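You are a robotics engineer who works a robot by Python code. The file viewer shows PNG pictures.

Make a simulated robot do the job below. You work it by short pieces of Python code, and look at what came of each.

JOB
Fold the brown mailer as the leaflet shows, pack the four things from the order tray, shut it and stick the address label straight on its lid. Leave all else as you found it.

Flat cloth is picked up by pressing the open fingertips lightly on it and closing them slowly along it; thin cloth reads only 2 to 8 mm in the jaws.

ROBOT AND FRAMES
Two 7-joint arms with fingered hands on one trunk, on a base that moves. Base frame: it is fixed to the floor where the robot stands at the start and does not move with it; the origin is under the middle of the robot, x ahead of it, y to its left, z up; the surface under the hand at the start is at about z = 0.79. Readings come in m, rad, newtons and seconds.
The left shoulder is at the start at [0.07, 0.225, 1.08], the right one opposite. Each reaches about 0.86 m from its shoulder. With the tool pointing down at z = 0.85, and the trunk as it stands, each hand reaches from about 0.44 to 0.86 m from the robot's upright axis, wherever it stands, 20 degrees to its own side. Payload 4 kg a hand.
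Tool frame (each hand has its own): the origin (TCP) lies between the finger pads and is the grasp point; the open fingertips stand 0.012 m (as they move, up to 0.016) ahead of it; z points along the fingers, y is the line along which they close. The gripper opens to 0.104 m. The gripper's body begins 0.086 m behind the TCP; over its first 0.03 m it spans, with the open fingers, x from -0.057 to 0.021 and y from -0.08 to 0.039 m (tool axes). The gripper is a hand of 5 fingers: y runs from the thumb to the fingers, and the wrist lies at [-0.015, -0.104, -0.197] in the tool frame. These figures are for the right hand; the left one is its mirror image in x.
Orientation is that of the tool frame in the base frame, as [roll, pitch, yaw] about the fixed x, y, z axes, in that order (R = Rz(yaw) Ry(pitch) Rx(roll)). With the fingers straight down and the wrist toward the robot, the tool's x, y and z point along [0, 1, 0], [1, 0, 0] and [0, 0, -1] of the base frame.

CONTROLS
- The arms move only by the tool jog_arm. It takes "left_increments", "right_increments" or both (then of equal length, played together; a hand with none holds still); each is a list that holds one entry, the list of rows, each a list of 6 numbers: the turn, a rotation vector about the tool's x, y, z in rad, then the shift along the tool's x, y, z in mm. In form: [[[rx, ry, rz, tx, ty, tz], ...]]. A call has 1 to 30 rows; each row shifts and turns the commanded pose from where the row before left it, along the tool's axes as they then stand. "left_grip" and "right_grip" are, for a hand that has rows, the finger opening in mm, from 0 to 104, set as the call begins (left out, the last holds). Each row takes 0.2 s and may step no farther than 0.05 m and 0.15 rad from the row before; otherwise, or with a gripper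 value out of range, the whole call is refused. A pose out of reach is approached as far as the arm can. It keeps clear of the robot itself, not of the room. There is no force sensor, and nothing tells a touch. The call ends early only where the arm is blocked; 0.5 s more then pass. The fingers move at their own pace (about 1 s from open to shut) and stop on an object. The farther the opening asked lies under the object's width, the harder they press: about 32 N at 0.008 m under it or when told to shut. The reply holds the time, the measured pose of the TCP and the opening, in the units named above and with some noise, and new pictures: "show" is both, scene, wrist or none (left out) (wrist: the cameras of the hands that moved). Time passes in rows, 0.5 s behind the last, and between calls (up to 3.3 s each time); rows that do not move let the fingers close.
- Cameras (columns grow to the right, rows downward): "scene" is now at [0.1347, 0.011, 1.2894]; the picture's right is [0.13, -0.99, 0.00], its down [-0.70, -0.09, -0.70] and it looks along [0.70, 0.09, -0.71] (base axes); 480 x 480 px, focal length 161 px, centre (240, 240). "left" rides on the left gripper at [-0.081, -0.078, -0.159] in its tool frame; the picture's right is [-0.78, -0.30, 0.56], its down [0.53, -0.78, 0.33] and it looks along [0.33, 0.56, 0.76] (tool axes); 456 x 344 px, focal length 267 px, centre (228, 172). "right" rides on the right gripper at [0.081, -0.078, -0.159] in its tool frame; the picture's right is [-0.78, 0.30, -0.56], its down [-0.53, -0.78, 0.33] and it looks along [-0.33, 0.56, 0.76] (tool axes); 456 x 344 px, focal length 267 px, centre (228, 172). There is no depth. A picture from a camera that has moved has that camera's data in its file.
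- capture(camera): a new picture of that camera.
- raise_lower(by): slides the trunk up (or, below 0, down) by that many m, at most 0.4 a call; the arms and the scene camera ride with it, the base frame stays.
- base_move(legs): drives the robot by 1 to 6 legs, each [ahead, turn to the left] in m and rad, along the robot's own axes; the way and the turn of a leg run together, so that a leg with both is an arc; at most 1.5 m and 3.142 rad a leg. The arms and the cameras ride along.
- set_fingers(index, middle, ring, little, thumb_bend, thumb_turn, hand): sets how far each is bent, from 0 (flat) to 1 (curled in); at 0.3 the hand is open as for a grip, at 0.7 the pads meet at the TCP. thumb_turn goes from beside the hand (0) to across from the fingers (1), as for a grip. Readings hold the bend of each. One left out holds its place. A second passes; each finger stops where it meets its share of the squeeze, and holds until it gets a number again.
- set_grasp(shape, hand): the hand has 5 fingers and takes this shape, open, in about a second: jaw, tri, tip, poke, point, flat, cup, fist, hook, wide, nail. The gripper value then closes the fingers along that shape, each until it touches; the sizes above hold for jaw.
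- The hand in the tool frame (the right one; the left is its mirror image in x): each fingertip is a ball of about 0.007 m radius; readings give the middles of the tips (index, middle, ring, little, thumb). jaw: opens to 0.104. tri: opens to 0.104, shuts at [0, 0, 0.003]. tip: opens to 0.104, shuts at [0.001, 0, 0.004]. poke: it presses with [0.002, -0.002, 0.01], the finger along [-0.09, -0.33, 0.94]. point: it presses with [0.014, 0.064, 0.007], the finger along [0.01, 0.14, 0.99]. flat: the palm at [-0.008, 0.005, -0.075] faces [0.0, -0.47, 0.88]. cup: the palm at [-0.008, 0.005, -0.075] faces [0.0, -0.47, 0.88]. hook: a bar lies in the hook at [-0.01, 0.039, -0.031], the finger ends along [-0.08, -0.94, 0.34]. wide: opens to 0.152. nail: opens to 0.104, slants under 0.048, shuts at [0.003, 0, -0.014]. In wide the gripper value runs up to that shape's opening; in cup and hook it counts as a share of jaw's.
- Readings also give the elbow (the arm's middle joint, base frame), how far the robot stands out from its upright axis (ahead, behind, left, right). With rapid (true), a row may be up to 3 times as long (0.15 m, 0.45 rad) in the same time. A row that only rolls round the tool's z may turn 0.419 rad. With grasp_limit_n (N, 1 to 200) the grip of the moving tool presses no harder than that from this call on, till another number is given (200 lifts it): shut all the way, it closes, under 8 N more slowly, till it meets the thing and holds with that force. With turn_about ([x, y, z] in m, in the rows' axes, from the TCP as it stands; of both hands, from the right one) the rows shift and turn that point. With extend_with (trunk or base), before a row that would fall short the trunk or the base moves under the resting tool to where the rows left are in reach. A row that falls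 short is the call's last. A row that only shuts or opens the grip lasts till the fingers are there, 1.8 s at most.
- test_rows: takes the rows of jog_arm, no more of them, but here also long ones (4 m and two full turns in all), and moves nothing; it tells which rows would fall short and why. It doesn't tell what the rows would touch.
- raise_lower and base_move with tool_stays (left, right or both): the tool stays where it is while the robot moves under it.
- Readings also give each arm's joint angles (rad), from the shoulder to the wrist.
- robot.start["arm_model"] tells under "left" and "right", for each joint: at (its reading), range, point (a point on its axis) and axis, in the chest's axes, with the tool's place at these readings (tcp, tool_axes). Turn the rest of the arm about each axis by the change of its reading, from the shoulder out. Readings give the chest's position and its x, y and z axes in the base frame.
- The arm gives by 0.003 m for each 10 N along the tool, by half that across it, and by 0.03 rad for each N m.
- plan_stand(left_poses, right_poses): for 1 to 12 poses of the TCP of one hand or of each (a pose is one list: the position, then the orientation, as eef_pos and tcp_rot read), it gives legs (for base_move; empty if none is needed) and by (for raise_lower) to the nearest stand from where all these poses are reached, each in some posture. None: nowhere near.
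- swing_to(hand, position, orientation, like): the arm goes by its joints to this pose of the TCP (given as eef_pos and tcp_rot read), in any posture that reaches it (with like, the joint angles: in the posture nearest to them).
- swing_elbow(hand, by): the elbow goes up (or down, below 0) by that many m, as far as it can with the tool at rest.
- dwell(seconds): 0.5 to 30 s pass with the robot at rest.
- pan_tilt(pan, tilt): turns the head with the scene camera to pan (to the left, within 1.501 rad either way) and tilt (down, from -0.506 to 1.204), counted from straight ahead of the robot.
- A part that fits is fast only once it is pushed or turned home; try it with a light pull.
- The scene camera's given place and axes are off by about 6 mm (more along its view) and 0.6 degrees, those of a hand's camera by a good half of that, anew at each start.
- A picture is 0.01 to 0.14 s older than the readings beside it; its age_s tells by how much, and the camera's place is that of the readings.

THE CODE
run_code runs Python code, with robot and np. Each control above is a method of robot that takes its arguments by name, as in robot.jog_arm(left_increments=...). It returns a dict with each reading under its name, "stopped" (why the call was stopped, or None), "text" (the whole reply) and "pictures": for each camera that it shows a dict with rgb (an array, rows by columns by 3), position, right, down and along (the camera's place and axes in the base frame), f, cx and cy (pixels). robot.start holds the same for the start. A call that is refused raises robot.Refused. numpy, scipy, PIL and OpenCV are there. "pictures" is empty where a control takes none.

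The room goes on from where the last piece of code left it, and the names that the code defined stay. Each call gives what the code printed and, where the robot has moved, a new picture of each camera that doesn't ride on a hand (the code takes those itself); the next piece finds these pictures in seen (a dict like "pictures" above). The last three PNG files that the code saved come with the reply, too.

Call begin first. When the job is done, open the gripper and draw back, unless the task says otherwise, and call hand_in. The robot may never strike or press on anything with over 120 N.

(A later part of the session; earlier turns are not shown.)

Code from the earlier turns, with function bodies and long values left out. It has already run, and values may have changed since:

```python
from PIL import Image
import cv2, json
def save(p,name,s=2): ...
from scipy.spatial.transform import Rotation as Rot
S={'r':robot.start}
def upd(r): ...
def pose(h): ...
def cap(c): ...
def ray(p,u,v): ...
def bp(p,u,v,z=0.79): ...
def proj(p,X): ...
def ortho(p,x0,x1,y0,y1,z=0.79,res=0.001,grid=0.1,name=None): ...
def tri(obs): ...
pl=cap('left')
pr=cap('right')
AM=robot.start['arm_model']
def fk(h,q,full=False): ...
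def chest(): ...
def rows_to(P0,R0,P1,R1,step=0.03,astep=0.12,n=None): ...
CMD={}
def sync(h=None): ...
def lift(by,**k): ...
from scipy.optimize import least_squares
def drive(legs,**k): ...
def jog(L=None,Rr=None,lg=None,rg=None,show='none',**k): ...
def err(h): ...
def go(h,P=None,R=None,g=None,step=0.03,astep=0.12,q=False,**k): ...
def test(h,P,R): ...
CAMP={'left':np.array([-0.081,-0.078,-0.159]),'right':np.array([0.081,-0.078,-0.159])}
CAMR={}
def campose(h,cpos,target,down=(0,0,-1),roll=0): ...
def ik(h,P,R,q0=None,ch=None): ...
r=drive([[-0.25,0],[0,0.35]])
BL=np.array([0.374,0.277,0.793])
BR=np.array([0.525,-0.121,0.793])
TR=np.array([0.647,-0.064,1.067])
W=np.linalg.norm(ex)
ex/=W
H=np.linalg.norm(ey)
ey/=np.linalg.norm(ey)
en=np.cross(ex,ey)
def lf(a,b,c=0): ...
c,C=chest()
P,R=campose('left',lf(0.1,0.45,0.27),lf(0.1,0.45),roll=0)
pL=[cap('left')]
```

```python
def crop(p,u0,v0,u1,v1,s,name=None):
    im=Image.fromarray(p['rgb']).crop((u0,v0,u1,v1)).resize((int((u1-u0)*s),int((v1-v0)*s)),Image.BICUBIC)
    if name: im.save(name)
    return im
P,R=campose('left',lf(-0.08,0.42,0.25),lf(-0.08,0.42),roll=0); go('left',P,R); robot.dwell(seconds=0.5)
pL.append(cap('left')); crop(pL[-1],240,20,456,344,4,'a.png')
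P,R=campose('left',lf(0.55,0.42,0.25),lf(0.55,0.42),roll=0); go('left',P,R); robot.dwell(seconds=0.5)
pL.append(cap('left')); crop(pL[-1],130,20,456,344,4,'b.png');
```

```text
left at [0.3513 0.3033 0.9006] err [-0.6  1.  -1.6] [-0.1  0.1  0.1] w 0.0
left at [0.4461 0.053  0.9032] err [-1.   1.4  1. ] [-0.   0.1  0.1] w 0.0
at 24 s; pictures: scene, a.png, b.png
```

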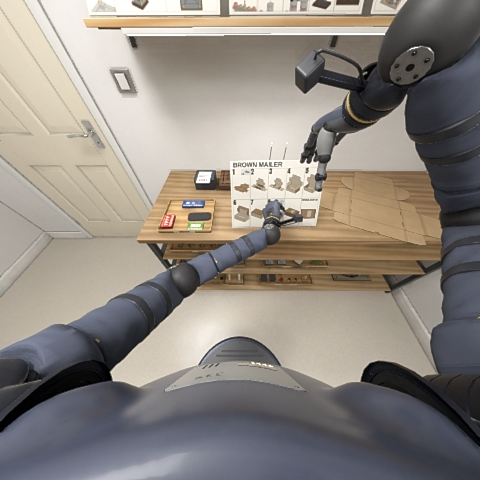

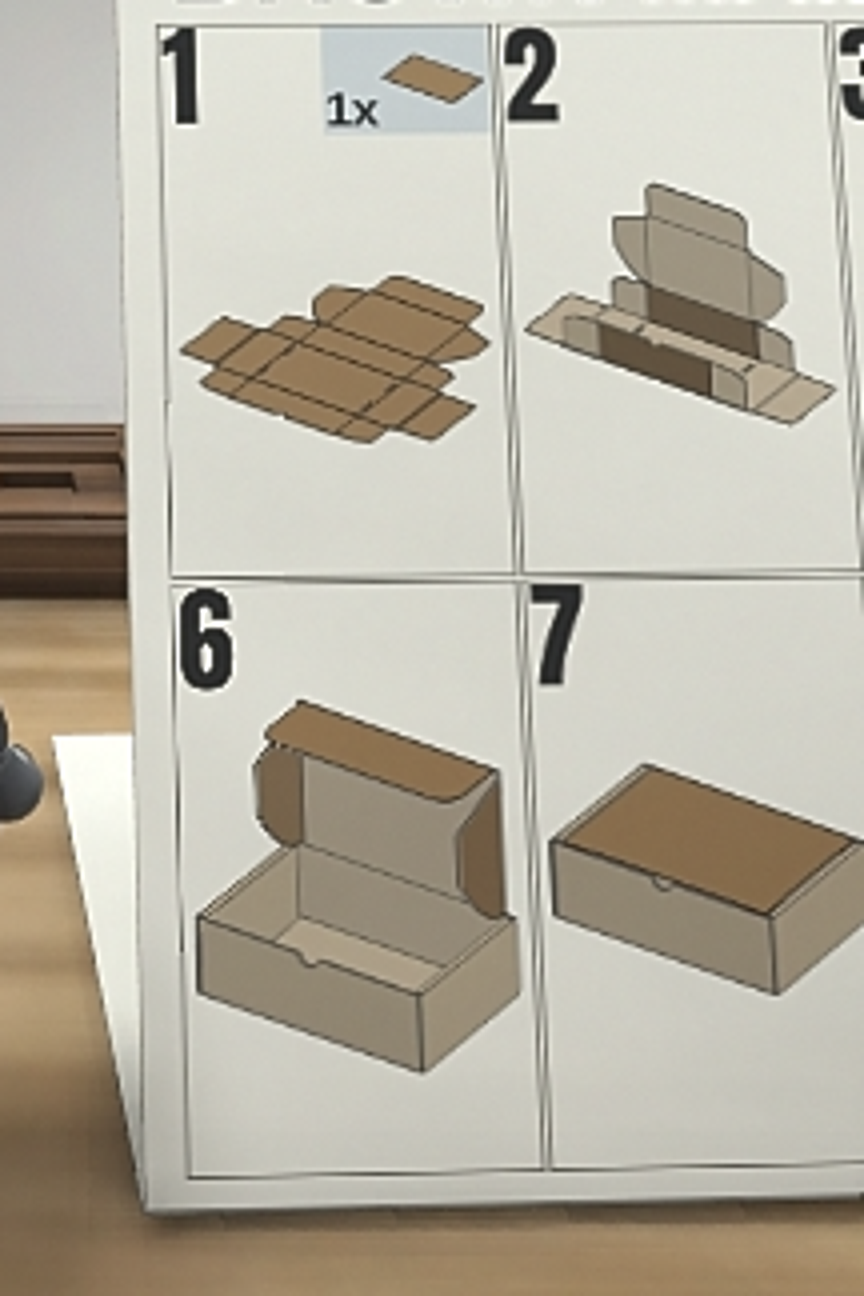

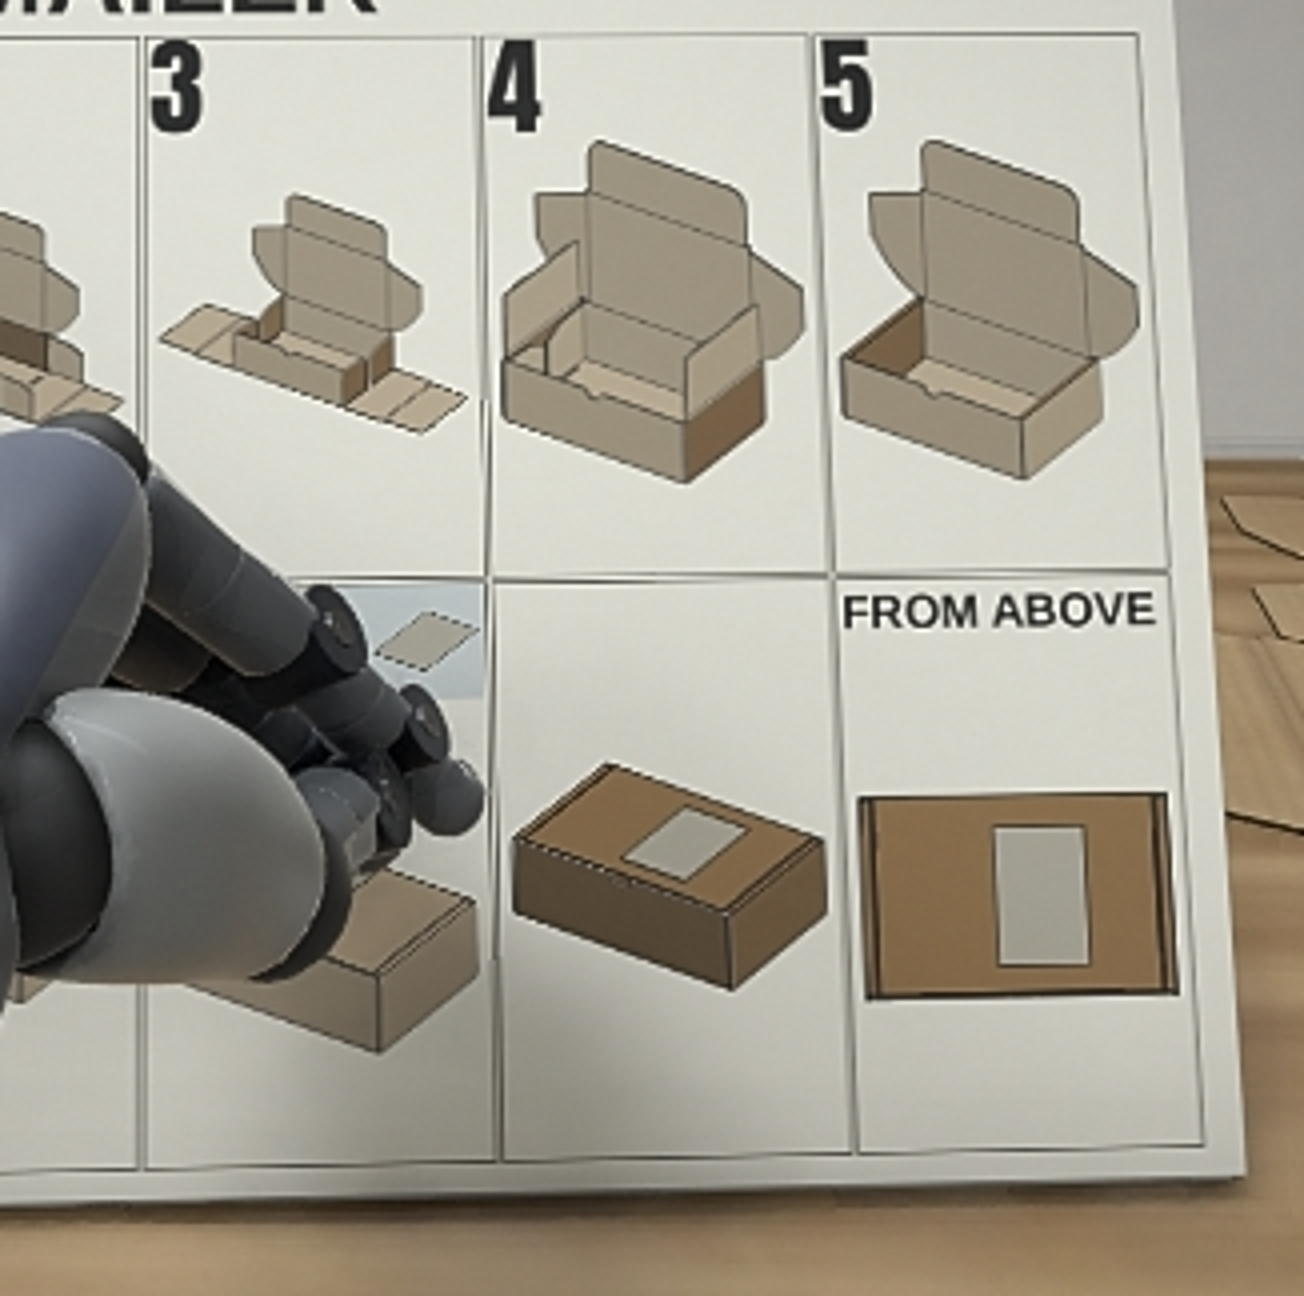

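```python
P,R=campose('left',lf(0.1,0.6,0.38),lf(0.1,0.6),roll=0); go('left',P,R)
TH=np.radians(20.1); U=np.array([np.cos(TH),np.sin(TH),0]); V=np.array([-np.sin(TH),np.cos(TH),0]); Z=np.array([0,0,1.])
cp=np.array([0.27,0.56,1.15]); P,R=campose('left',cp,[0.40,0.62,0.79],down=-U,roll=0.0)
print(P,R, ik('left',P,R))
for roll in [-0.6,-0.3,0.3,0.6]:
    P,R=campose('left',cp,[0.40,0.62,0.79],down=-U,roll=roll); print(roll,P,ik('left',P,R))
```

```text
left at [0.292  0.1979 1.0073] err [-0.6  0.1 -1.4] [-0.1  0.1  0.1] w 0.0
[0.3042 0.5764 0.959 ] [[-0.622   0.7675  0.1553]
 [ 0.6167  0.6024 -0.5067]
 [-0.4824 -0.2194 -0.848 ]] (array([ 1.0639,  0.5905, -0.4711,  0.8822,  1.0139, -1.2672,  0.4648]), np.float64(1.616182287159209e-05), np.float64(0.00012665035356556096))
-0.6 [0.3175 0.5604 0.9611] (array([ 0.9262,  0.6929, -0.5882,  1.2201,  0.8702, -1.1357,  1.3604]), np.float64(7.206051698731359e-06), np.float64(7.26589083704437e-05))
-0.3 [0.3098 0.5674 0.9595] (array([ 0.9738,  0.6587, -0.5313,  1.0818,  0.9786, -1.1808,  0.91  ]), np.float64(1.0580097281476669e-05), np.float64(9.738214583231985e-05))
0.3 [0.3013 0.5865 0.9596] (array([ 1.2157,  0.4945, -0.419 ,  0.5844,  0.9671, -1.3417,  0.0172]), np.float64(3.2493624244114925e-05), np.float64(0.00020697186774174483))
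0.6 [0.3013 0.597  0.9614] (array([ 1.4567,  0.3862, -0.5421,  0.1292,  1.0118, -1.2952, -0.4432]), np.float64(0.0050173608867374805), np.float64(0.027792243552162126))
at 26 s; pictures: scene
```

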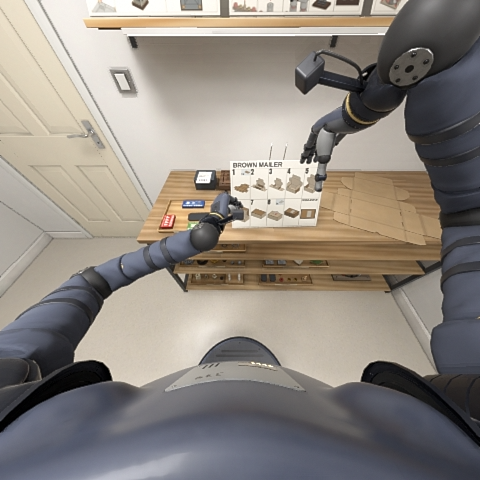

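```python
P,R=campose('left',np.array([0.22,0.62,1.13]),[0.36,0.66,0.79],down=-U,roll=-0.3); go('left',P,R); robot.dwell(seconds=0.5)
pT=[cap('left')]; save(pT[-1],'a.png',2.5)
P,R=campose('left',np.array([0.25,0.62,1.04]),[0.5,0.70,0.79],down=-U,roll=-0.3); print(P,ik('left',P,R)); go('left',P,R); robot.dwell(seconds=0.5)
pT.append(cap('left')); save(pT[-1],'b.png',2.5)
```

```text
left at [0.27   0.6188 0.9404] err [ 1.4  1.  -1. ] [-0.3 -0.1 -0.3] w 0.0
[0.3655 0.6414 0.8846] (array([ 1.1129,  0.4522, -0.5817,  0.2022,  1.8753, -0.5859, -0.2668]), np.float64(0.000162897909355543), np.float64(0.0006551719896790433))
left at [0.366  0.6424 0.8836] err [ 0.5  1.  -1. ] [0.1 0.  0. ] w 0.0
at 32 s; pictures: scene, a.png, b.png
```

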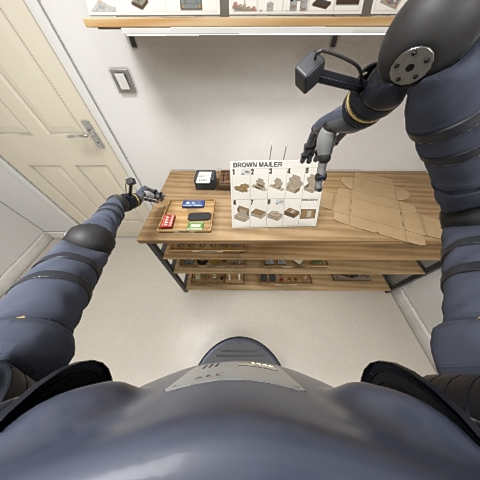

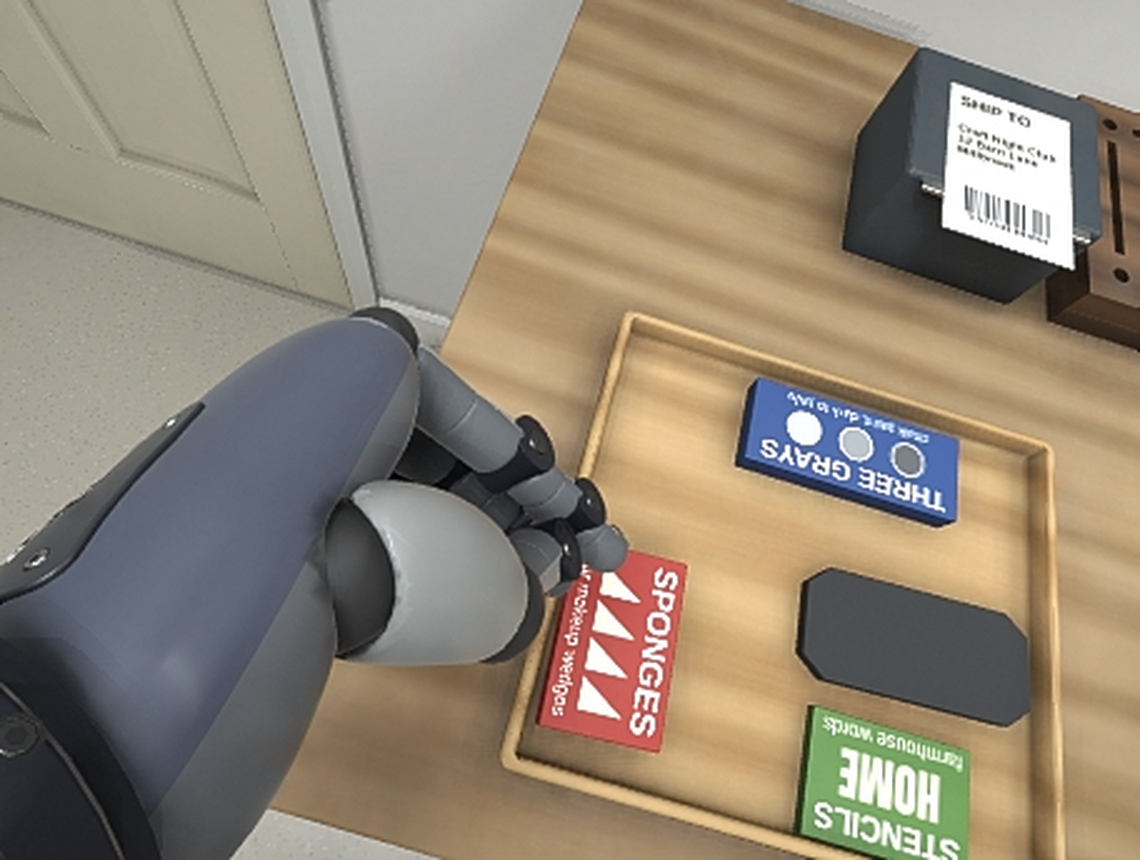

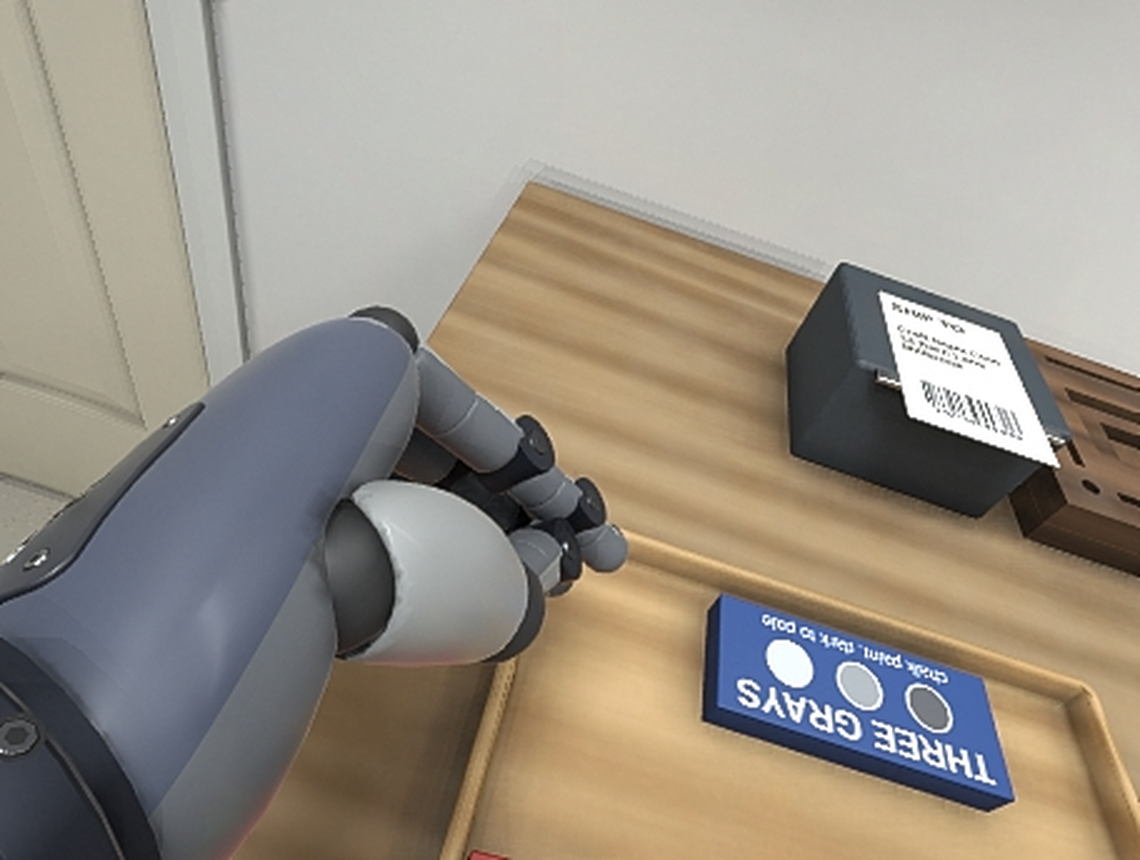

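```python
def Rz(a): return Rot.from_rotvec([0,0,a]).as_matrix()
RD=np.array([[0,1,0],[1,0,0],[0,0,-1.]])   # tool down, wrist toward robot (heading 0)
def base():
    x,y,t=S['r']['robot x, y, heading']; return np.array([x,y,0]),t
def rel(p):
    b,t=base(); return b+Rz(t)@np.array(p,float)
def drive_to(x,y,th,back=False,**k):
    b,t=base(); d=np.array([x,y])-b[:2]; L=np.linalg.norm(d); a=np.arctan2(d[1],d[0])
    wrap=lambda a:(a+np.pi)%(2*np.pi)-np.pi
    if back: a=wrap(a+np.pi); L=-L
    return drive([[0,float(wrap(a-t))],[float(L),0],[0,float(wrap(th-a))]],**k)
b,t=base()
go('left',CMD['left'][0]+[-0.05,-0.03,0.1])
go('left',rel([0.5,0.25,1.16]),Rz(t)@RD)
go('right',rel([0.5,-0.25,1.16]),Rz(t)@RD,g=0)
r=drive_to(0.12,-0.40,-0.07)
print(r['text'])
```

```text
left at [0.3159 0.6106 0.9855] err [ 0.4 -0.8  0.9] [ 0.1 -0.   0.3] w 0.0
left at [0.1311 0.4105 1.1592] err [ 2.   1.6 -0.8] [0.3 0.2 0.2] w 0.0
right at [ 0.3028 -0.0592  1.1589] err [-0.7  0.6 -1.1] [ 0.   0.1 -0.1] w 0.0691
base [0.1353, -0.4064, -0.053]
time_s: 46.2
left_eef_pos: [0.6485, -0.1814, 1.1584]
left_tcp_rot: [-3.14, -0.002, 1.52]
left_gripper_width: 0.0
left_shape: jaw
left_bend: [0.72, 0.71, 0.71, 0.71, 0.78, 1.0]
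left_fingertips: [[-0.0061, -0.0004, 0.003], [0.0133, 0.0025, 0.003], [0.0273, 0.004, 0.0], [0.0426, 0.0063, -0.0117], [0.0023, 0.0083, -0.003]]
left_joint angles: [1.682, 1.054, -1.154, 2.053, 1.318, -1.642, 0.937]
left_elbow: [0.4081, 0.0839, 1.2222]
right_eef_pos: [0.6182, -0.6813, 1.1579]
right_tcp_rot: [3.141, 0.0, 1.514]
right_gripper_width: 0.0
right_shape: jaw
right_bend: [0.72, 0.72, 0.71, 0.5, 0.8, 1.0]
right_fingertips: [[0.0066, -0.0007, 0.0017], [-0.0126, -0.0006, 0.0021], [-0.0276, 0.0043, -0.0003], [-0.043, 0.0363, -0.0116], [-0.0026, 0.0092, -0.0039]]
right_joint angles: [1.534, 1.009, -0.967, 2.059, 1.267, -1.73, 0.918]
right_elbow: [0.3681, -0.9172, 1.1984]
trunk travel left (down, up): [-0.691, 0.249]
robot x, y, heading: [0.1353, -0.4064, -0.053]
stands out: [0.546, 0.27, 0.578, 0.573]
chest position: [0.1346, -0.4041, 1.1963]
chest axes: [[0.9984, -0.0559, 0.0], [0.0559, 0.9984, -0.0002], [0.0001, 0.0002, 1.0]]
head pan, tilt: [-0.002, 0.901]
at 46 s; pictures: scene
```

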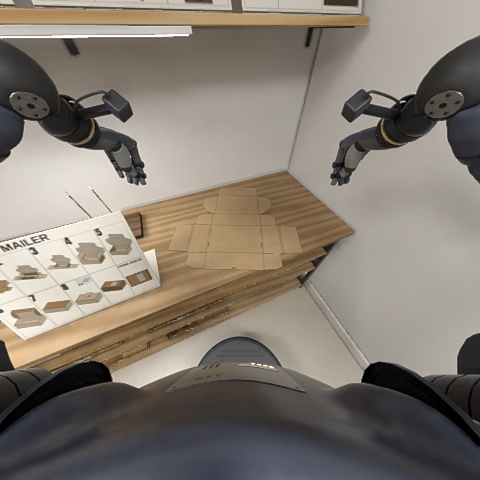

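```python
pB=[]
X_=np.array([1.,0,0]); Y_=np.array([0,1.,0])
def look(h,cp,tg,down=(-1,0,0),roll=0,dry=False):
    P,R=campose(h,np.array(cp,float),tg,down=down,roll=roll)
    q,e1,e2=ik(h,P,R)
    if dry or e1>0.005 or e2>0.03:
        print('ik',P,np.round(q,2),e1,e2); return None
    go(h,P,R); upd(robot.dwell(seconds=0.5)); return cap(h)
p=look('left',[0.62,-0.30,1.22],[0.68,-0.27,0.79],roll=0.0); pB.append(p); save(p,'a.png',2.5)
ortho(p,0.5,1.2,-0.8,-0.05,res=0.0007,grid=0.05,name='o.png');
```

```text
left at [ 0.6135 -0.2883  1.0261] err [2.1 0.7 0.3] [ 0.1 -0.1  0.2] w 0.0
at 49 s; pictures: scene, a.png, o.png
```

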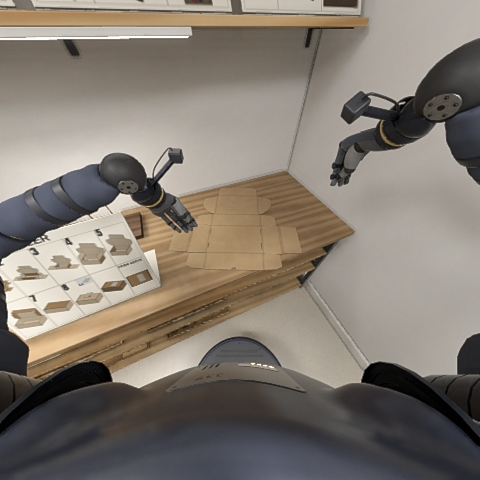

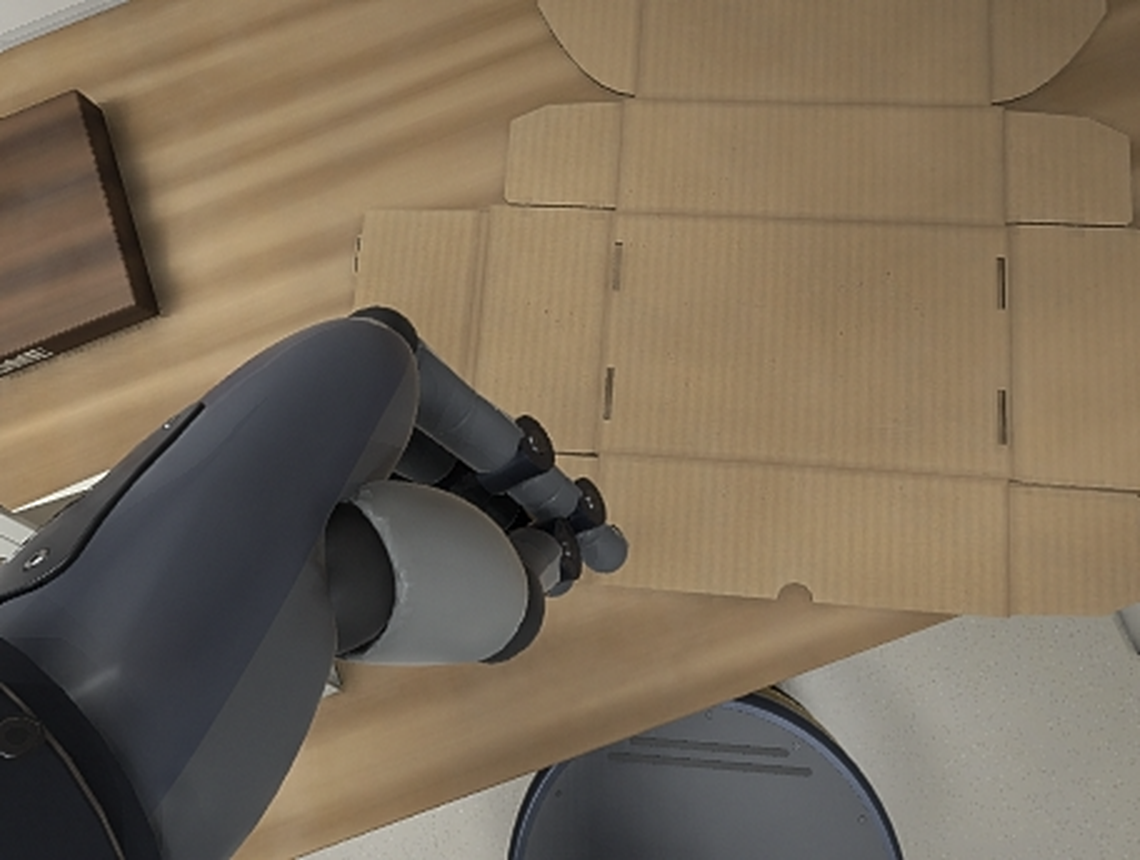

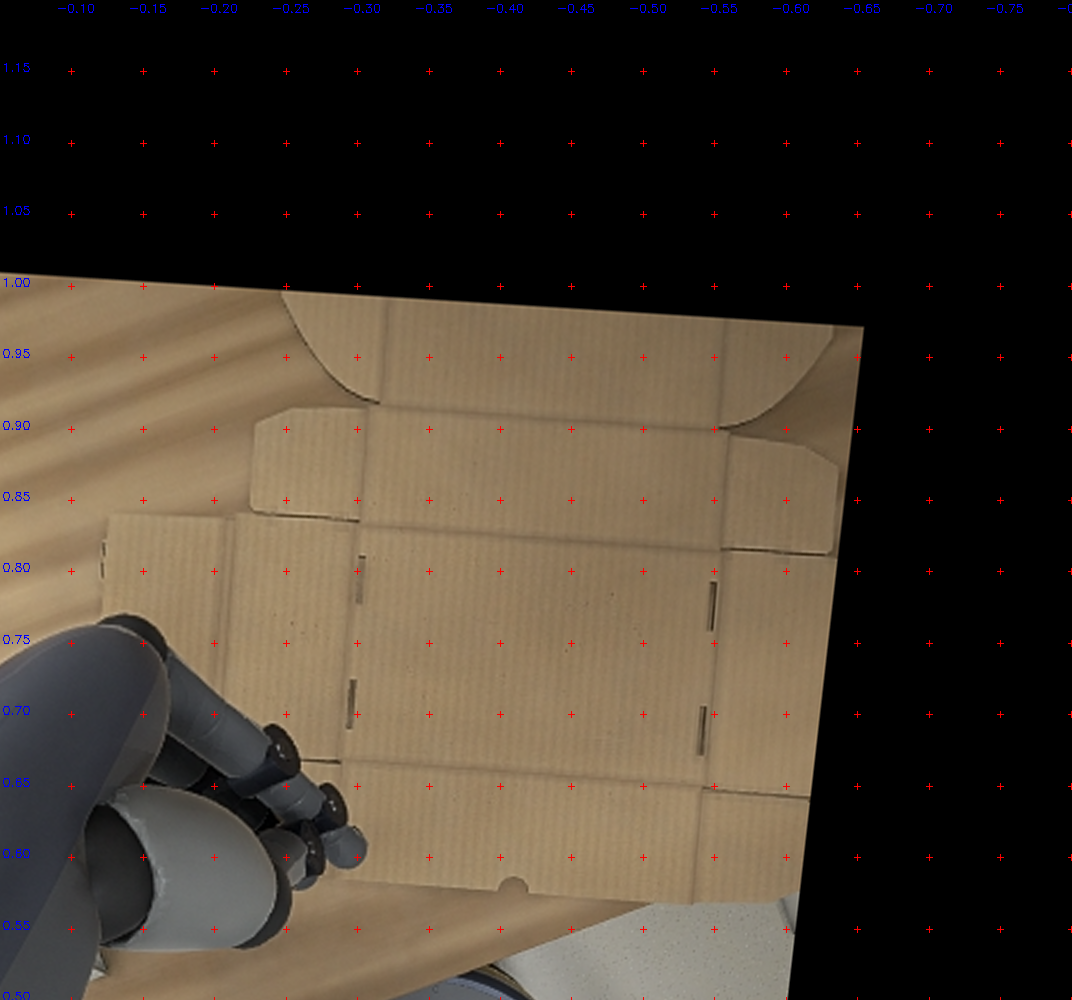

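```python
p=look('left',[0.70,-0.32,1.20],[0.90,-0.32,0.79],roll=0.0); pB.append(p)
ortho(p,0.5,1.2,-0.8,-0.05,res=0.0007,grid=0.05,name='a.png');
go('right',rel([0.45,-0.36,1.16]))
p=look('left',[0.60,-0.42,1.15],[0.68,-0.52,0.79],roll=0.0); pB.append(p)
ortho(p,0.5,1.2,-0.8,-0.05,res=0.0007,grid=0.05,name='b.png');
p=look('left',[0.45,-0.30,0.95],[0.72,-0.34,0.79],down=(0,0,-1),roll=0.3,dry=True)
```

```text
left at [ 0.7535 -0.3242  1.0125] err [ 1.3 -1.6  0.1] [-0.1  0.1  0.1] w 0.0
right at [ 0.5648 -0.7892  1.1619] err [-0.8  0.5  1.9] [0. 0. 0.] w 0.0
left at [ 0.6047 -0.4766  0.9637] err [-0.9 -2.   0.6] [ 0.4 -0.1 -0.1] w 0.0
ik [ 0.5973 -0.3138  0.8234] [ 0.66  1.01 -1.53  2.11 -0.61 -0.75  2.12] 8.180505747593267e-06 9.779779185049793e-05
at 55 s; pictures: scene, a.png, b.png
```

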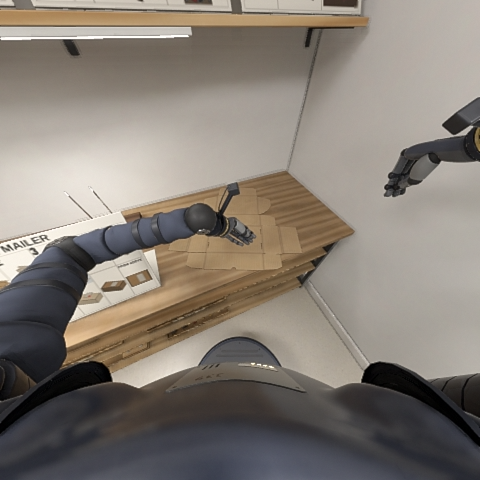

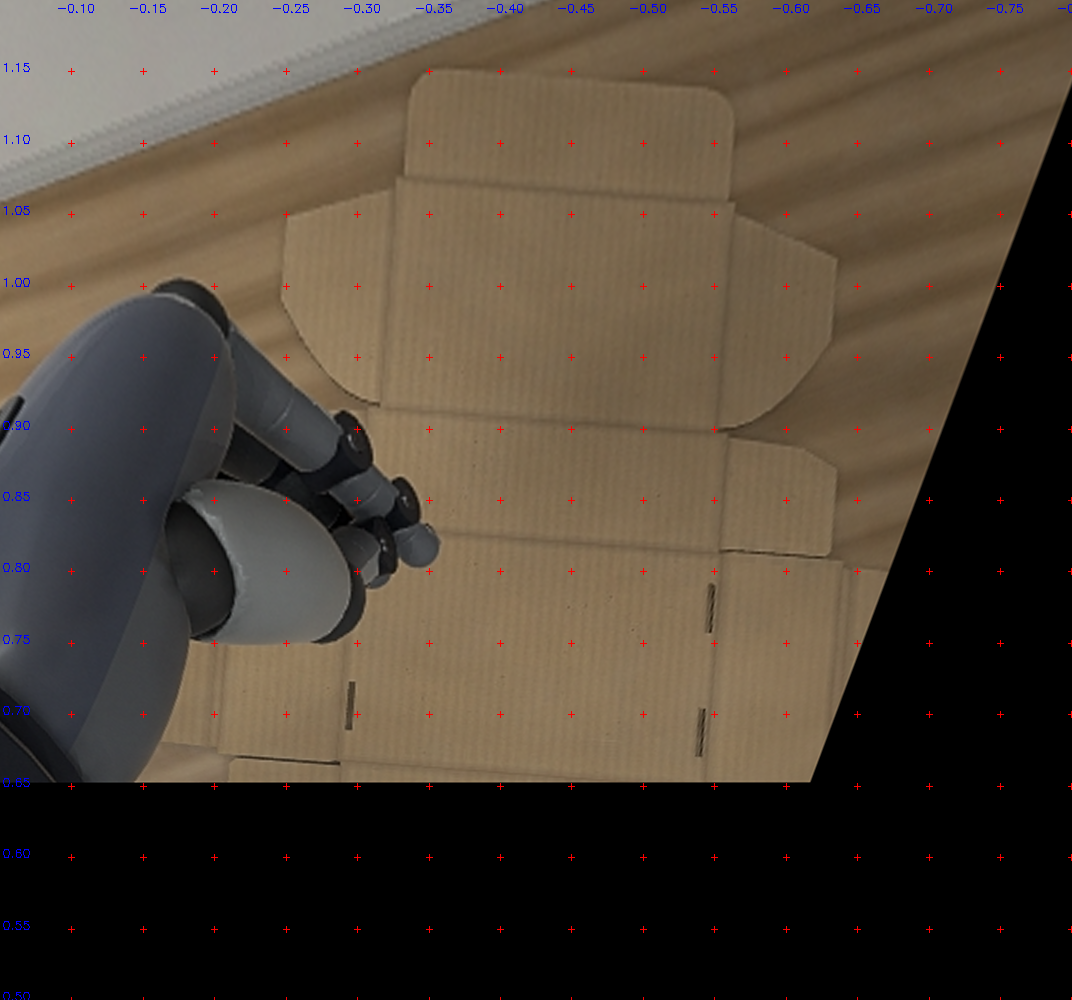

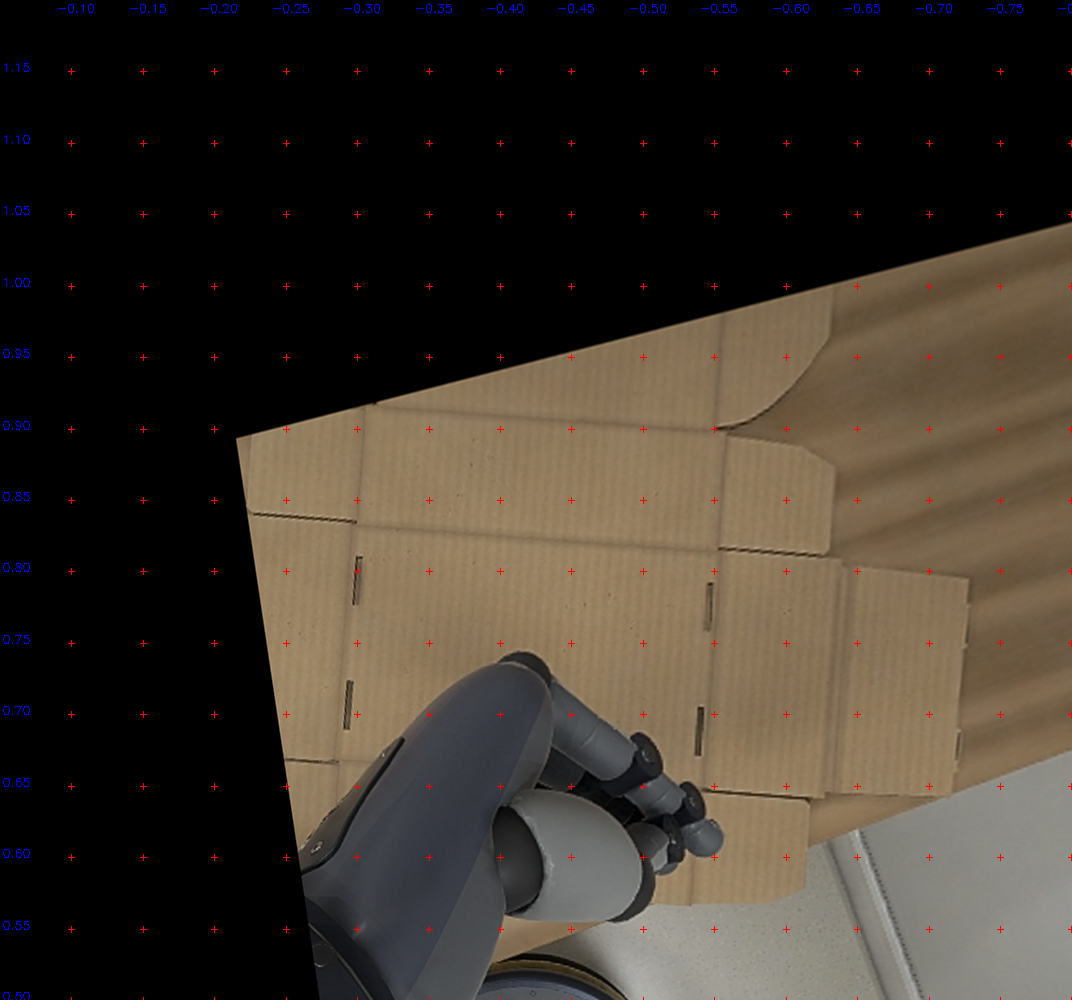

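```python
def orthoF(p,O,R,x0,x1,y0,y1,z=0,res=0.0005,grid=0.02,name=None,lab=2):
    xs=np.arange(x1,x0,-res); ys=np.arange(y1,y0,-res)
    X,Y=np.meshgrid(xs,ys,indexing='ij')
    P=np.stack([X,Y,np.full_like(X,z)],-1)@R.T+O
    uv=proj(p,P).astype(np.float32)
    im=cv2.remap(p['rgb'],uv[...,0]-0.5,uv[...,1]-0.5,cv2.INTER_CUBIC).copy()
    if grid:
        for i in range(int(np.ceil(x0/grid)),int(np.floor(x1/grid))+1):
            x=i*grid; r=int(round((x1-x)/res))
            for j in range(int(np.ceil(y0/grid)),int(np.floor(y1/grid))+1):
                c=int(round((y1-j*grid)/res)); cv2.drawMarker(im,(c,r),(255,0,0),cv2.MARKER_CROSS,4,1)
            if i%lab==0: cv2.putText(im,'%d'%round(x*1000),(2,r+4),0,0.4,(0,0,255),1)
        for j in range(int(np.ceil(y0/grid)),int(np.floor(y1/grid))+1):
            c=int(round((y1-j*grid)/res))
            if j%lab==0: cv2.putText(im,'%d'%round(j*grid*1000),(c-12,12),0,0.4,(0,0,255),1)
    if name: Image.fromarray(im).save(name)
    return im
BO=np.array([0.7413,-0.421,0.792]); BA=np.radians(-4.2)
orthoF(pB[2],BO,Rz(BA),-0.19,0.19,-0.33,0.14,res=0.0004,name='a.png')
orthoF(pB[1],BO,Rz(BA),0.06,0.42,-0.23,0.23,res=0.0004,name='b.png');
print(tri([(pB[0],*proj(pB[0],[1.2-757*.0007,-0.05-701*.0007,0.79])),(pB[1],*proj(pB[1],[1.2-757*.0007,-0.05-700*.0007,0.79])),(pB[2],*proj(pB[2],[1.2-756*.0007,-0.05-698*.0007,0.79]))]))
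```

```text
(array([ 0.6699, -0.5376,  0.7947]), [array([-0.4, -0.2]), array([0.2, 0.5]), array([ 0.3, -0. ])])
at 55 s; pictures: a.png, b.png
```

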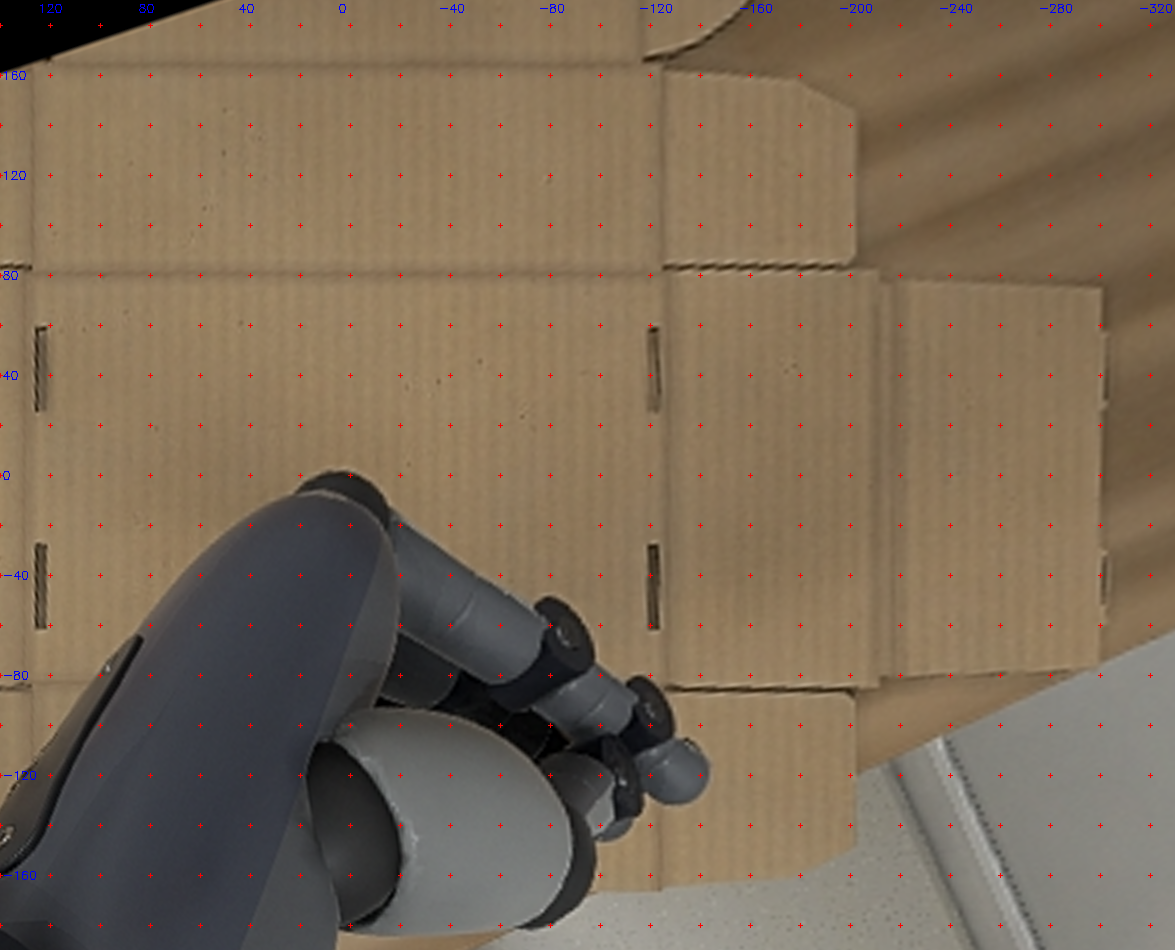

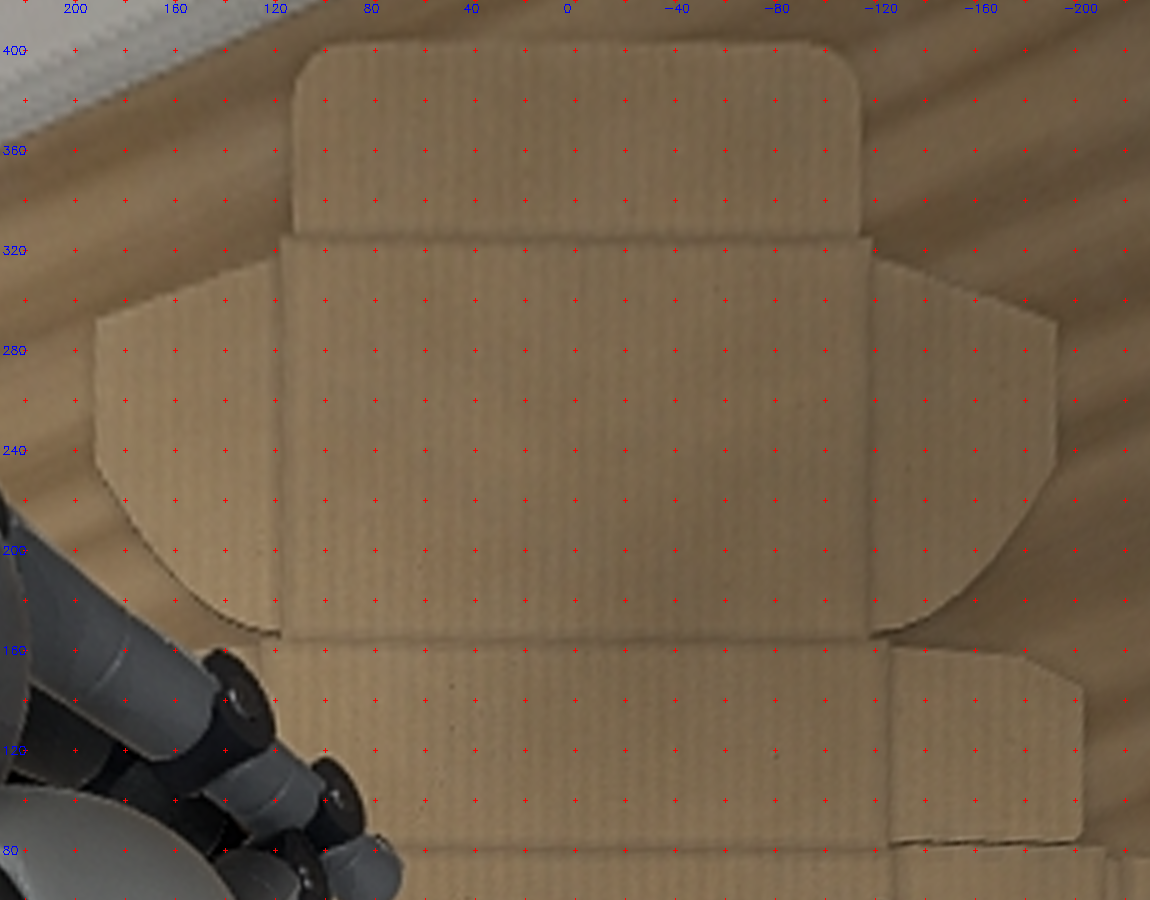

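```python
def fingers(h,i=None,m=None,r=None,l=None,tb=None,tt=None):
    kw={k:float(v) for k,v in dict(index=i,middle=m,ring=r,little=l,thumb_bend=tb,thumb_turn=tt).items() if v is not None}
    return upd(robot.set_fingers(hand=h,**kw))
def shape(h,s): return upd(robot.set_grasp(shape=s,hand=h))
b,t=base()
go('left',rel([0.45,0.25,1.12]),Rz(t)@RD)
go('right',rel([0.50,-0.12,1.08]),Rz(t)@RD)
FT={}
for v in [0,0.1,0.2,0.3,0.4,0.5,0.6,0.7,0.8,0.9,1.0]:
    r=fingers('right',v,v,v,v,0,0); FT[v]=np.array(r['right_fingertips']); print(v,r['right_bend'],(FT[v]*1000).round().astype(int).tolist())
fingers('right',0,0,0,0,0,0)
TT={}
for tt in [0,0.5,1.0]:
    for tb in [0,0.3,0.6,1.0]:
        r=fingers('right',tb=tb,tt=tt); TT[tt,tb]=np.array(r['right_fingertips'][4]); print(tt,tb,r['right_bend'][4:],(TT[tt,tb]*1000).round())
for s in ['poke','point','flat','hook','nail','tip','wide','fist','jaw']:
    r=shape('right',s); print(s,r['right_bend'],(np.array(r['right_fingertips'])*1000).round().astype(int).tolist())
```

```text
left at [ 0.5978 -0.1806  1.1222] err [-0.1 -0.   2.2] [ 0.  -0.2 -0. ] w 0.0
right at [ 0.6286 -0.5512  1.0807] err [0.4 1.5 0.7] [-0.  -0.  -0.3] w 0.0
0 [0.46, 0.36, 0.28, 0.07, 0.22, 0.79] [[7, 31, 8], [-11, 49, 11], [-30, 61, 2], [-53, 72, -32], [29, -71, -6]]
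0.1 [0.15, 0.1, 0.1, 0.09, 0.16, 0.32] [[9, 77, -7], [-11, 92, -7], [-31, 87, -12], [-50, 71, -30], [90, -61, -45]]
0.2 [0.2, 0.2, 0.2, 0.19, 0.0, 0.05] [[8, 73, -4], [-11, 76, 0], [-30, 74, -6], [-46, 64, -24], [107, -47, -88]]
0.3 [0.3, 0.3, 0.3, 0.3, 0.0, 0.05] [[6, 59, 3], [-11, 59, 4], [-27, 60, 1], [-43, 58, -19], [107, -46, -90]]
0.4 [0.38, 0.4, 0.4, 0.39, 0.0, 0.05] [[6, 48, 4], [-9, 46, 4], [-26, 46, 0], [-43, 47, -14], [107, -46, -90]]
0.5 [0.5, 0.5, 0.5, 0.41, 0.0, 0.05] [[6, 32, 3], [-12, 33, 4], [-27, 34, 0], [-45, 45, -14], [107, -46, -90]]
0.6 [0.6, 0.6, 0.6, 0.55, 0.0, 0.05] [[6, 19, 3], [-11, 20, 4], [-27, 21, 0], [-44, 27, -10], [107, -46, -90]]
0.7 [0.69, 0.7, 0.69, 0.69, 0.0, 0.05] [[6, 7, 4], [-11, 7, 5], [-28, 8, 1], [-41, 12, -12], [107, -46, -90]]
0.8 [0.77, 0.8, 0.79, 0.76, 0.0, 0.05] [[4, -9, -7], [-10, -10, -15], [-25, -11, -19], [-41, -4, -21], [107, -46, -90]]
0.9 [0.86, 0.9, 0.9, 0.87, 0.0, 0.05] [[4, -17, -27], [-10, -13, -38], [-24, -17, -44], [-34, -15, -40], [107, -46, -90]]
1.0 [0.95, 1.0, 1.0, 0.97, 0.0, 0.05] [[3, -13, -48], [-9, -7, -57], [-24, -10, -64], [-34, -13, -62], [107, -46, -90]]
0 0 [0.0, 0.05] [107. -46. -90.]
0 0.3 [0.34, 0.02] [108. -29. -80.]
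0 0.6 [0.4, 0.12] [ 96.   5. -67.]
0 1.0 [1.0, 0.14] [ 40.  44. -53.]
0.5 0 [0.12, 0.38] [ 82. -66. -37.]
0.5 0.3 [0.3, 0.49] [ 72. -56. -21.]
0.5 0.6 [0.18, 0.48] [ 67. -35. -14.]
0.5 1.0 [0.94, 0.26] [ 41.  29. -27.]
1.0 0 [0.1, 0.53] [ 64. -72. -22.]
1.0 0.3 [0.31, 0.93] [  8. -60.   1.]
1.0 0.6 [0.32, 1.0] [ -2. -35.   4.]
1.0 1.0 [0.75, 0.86] [ 4. 17. -4.]
poke [0.7, 0.92, 0.93, 0.91, 1.0, 0.95] [[2, 2, 3], [-9, -3, -46], [-25, -8, -52], [-39, -7, -54], [10, 2, -39]]
point [0.24, 0.96, 0.97, 0.95, 0.98, 0.57] [[15, 69, -2], [-10, -8, -52], [-25, -9, -58], [-37, -11, -60], [19, 34, -28]]
flat [0.01, 0.06, 0.09, 0.19, 0.34, 0.21] [[10, 95, -22], [-11, 98, -11], [-32, 87, -16], [-58, 64, -26], [40, 56, -47]]
hook [0.58, 0.5, 0.52, 0.62, 0.13, 0.11] [[8, 34, -17], [-11, 39, -9], [-29, 37, -14], [-47, 27, -29], [49, 50, -43]]
nail [0.3, 0.9, 0.92, 0.93, 0.34, 0.94] [[1, 58, 2], [-9, -2, -42], [-25, -6, -50], [-38, -8, -57], [6, -54, 4]]
tip [0.3, 0.93, 0.95, 0.96, 0.34, 0.97] [[0, 58, 2], [-9, -3, -47], [-25, -7, -55], [-35, -7, -62], [0, -60, 1]]
wide [0.15, 0.18, 0.21, 0.15, 0.01, 1.0] [[5, 80, -13], [-11, 81, -11], [-29, 74, -11], [-46, 69, -28], [1, -83, -14]]
fist [0.97, 0.96, 0.98, 0.95, 0.87, 0.65] [[5, -6, -54], [-9, -9, -52], [-25, -11, -59], [-38, -9, -60], [21, 21, -20]]
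jaw [0.34, 0.38, 0.37, 0.42, 0.34, 0.98] [[7, 53, 4], [-11, 49, 4], [-27, 50, 2], [-44, 47, -14], [3, -54, 2]]
at 98 s; pictures: scene
```

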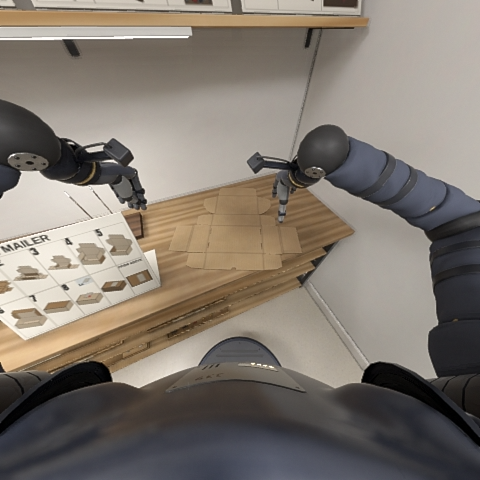

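```python
go('right',rel([0.52,-0.2,1.0]),Rz(t)@RD)
Pr,Rr_=pose('right')
cp=Pr+Rr_@np.array([0.33,-0.10,-0.03]); tg=Pr+Rr_@np.array([0,0.03,-0.0])
for roll in [-0.6,-0.3,0,0.3,0.6,0.9]:
    look('left',cp,tg,down=(0,0,-1),roll=roll,dry=True)
```

```text
right at [ 0.643  -0.6311  1.0008] err [-1.   2.6  0.8] [ 0.   0.1 -0.2] w 0.103
ik [ 0.6    -0.4819  0.9871] [ 1.02  0.65 -1.66  1.63  0.73  0.65  1.53] 1.200149162518856e-05 0.00013181063278139513
ik [ 0.6086 -0.4786  0.9819] [ 1.13  0.64 -1.72  1.57  0.62  0.69  1.42] 1.2332236144726657e-05 0.000133177336496853
ik [ 0.6183 -0.4751  0.9795] [ 0.42  0.25 -0.43  1.55  1.96 -1.03 -0.75] 9.404950665829141e-06 0.00010451599986483238
ik [ 0.6283 -0.4719  0.9803] [ 0.5   0.29 -0.48  1.55  1.93 -1.06 -0.94] 1.003970594437681e-05 0.0001093310188949937
ik [ 0.6378 -0.4691  0.9842] [ 0.59  0.36 -0.56  1.58  1.9  -1.04 -1.12] 1.834418768041271e-05 0.000195733456124016
ik [ 0.6458 -0.4671  0.9908] [ 0.69  0.45 -0.7   1.64  1.89 -0.96 -1.28] 1.8836063579097303e-05 0.00020647515583414037
at 100 s; pictures: scene
```

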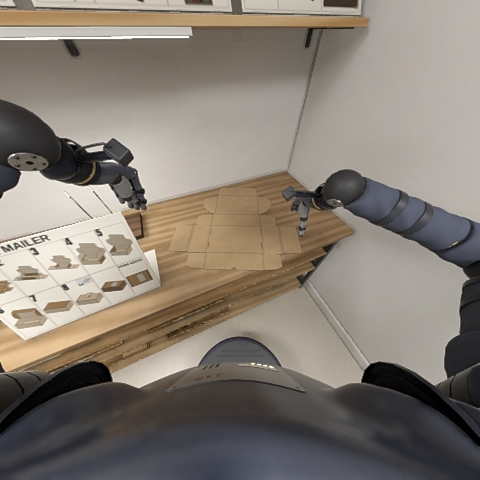

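```python
def armpts(h,q,ch=None):
    c,C=ch if ch is not None else chest()
    P,R,pts,axs=fk(h,q,True); pts=pts@C.T+c; P=C@P+c; R=C@R
    sh,el,wr=pts[1],pts[3],pts[5]; cam=P+R@CAMP[h]
    out=[]
    for s in np.linspace(0,1,8): out.append((sh+(el-sh)*s,0.06,'upper'))
    for s in np.linspace(0,1,10): out.append((el+(wr-el)*s,0.055-0.01*s,'fore'))
    palm=P+R@np.array([0.015 if h=='left' else -0.015,-0.015,-0.085])
    for s in np.linspace(0,1,5): out.append((wr+(palm-wr)*s,0.04,'hand'))
    out.append((cam,0.03,'cam'))
    return out
def d_leaf(X):
    d=X-BL; a=np.clip(d@ex,0,W); b=np.clip(d@ey,0,H); return np.linalg.norm(d-a*ex-b*ey)
def d_table(X):
    u=X@U; return np.hypot(max(0,0.367-u),max(0,X[2]-0.79))
def d_shelf(X):
    return np.hypot(max(0,0.78-X@U),max(0,1.37-X[2]))
def clear(h,q=None,ch=None):
    q=S['r'][h+'_joint angles'] if q is None else q
    res={}
    for X,r,n in armpts(h,q,ch):
        for k,d in (('leaf',d_leaf(X)),('table',d_table(X)),('shelf',d_shelf(X)),('rwall',X@V+1.23),('bwall',1.0-X@U)):
            if k not in res or d-r<res[k][0]: res[k]=(round(float(d-r),3),n)
    return res
print(clear('left'),clear('right'))
go('right',rel([0.50,-0.18,1.10]),Rz(t)@RD)
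Pr,Rr_=pose('right')
cp=Pr+Rr_@np.array([0.33,-0.04,-0.03]); tg=Pr+Rr_@np.array([0,0.07,0.02])
P,R=campose('left',cp,tg,roll=0.6); q,e1,e2=ik('left',P,R); print(P,q,e1,e2,clear('left',q))
print(test('left',P,R))
```

```text
{'leaf': (0.141, 'hand'), 'table': (0.362, 'upper'), 'shelf': (0.291, 'hand'), 'rwall': (0.782, 'cam'), 'bwall': (0.469, 'hand')} {'leaf': (0.459, 'cam'), 'table': (0.257, 'hand'), 'shelf': (0.45, 'cam'), 'rwall': (0.196, 'upper'), 'bwall': (0.593, 'hand')}
right at [ 0.6234 -0.6102  1.1021] err [-1.7  2.4  2.1] [-0.  -0.  -0.2] w 0.103
[ 0.6679 -0.4525  1.0746] [ 0.8385  0.36   -0.5418  1.5161  1.9173 -1.1747 -0.9098] 9.694986473918132e-06 9.742910047562675e-05 {'leaf': (0.052, 'fore'), 'table': (0.149, 'upper'), 'shelf': (0.266, 'fore'), 'rwall': (0.594, 'hand'), 'bwall': (0.379, 'fore')}
{'stopped': None, 'text': 'every row is in reach\nleft fingertips at the last pose, as now bent (base frame): [[0.661, -0.454, 1.074], [0.68, -0.457, 1.074], [0.694, -0.457, 1.077], [0.711, -0.451, 1.086], [0.669, -0.456, 1.083]]', 'every row is in reach': '', 'left fingertips at the last pose, as now bent (base frame)': [[0.661, -0.454, 1.074], [0.68, -0.457, 1.074], [0.694, -0.457, 1.077], [0.711, -0.451, 1.086], [0.669, -0.456, 1.083]], 'pictures': {}}
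at 101 s; pictures: scene
```

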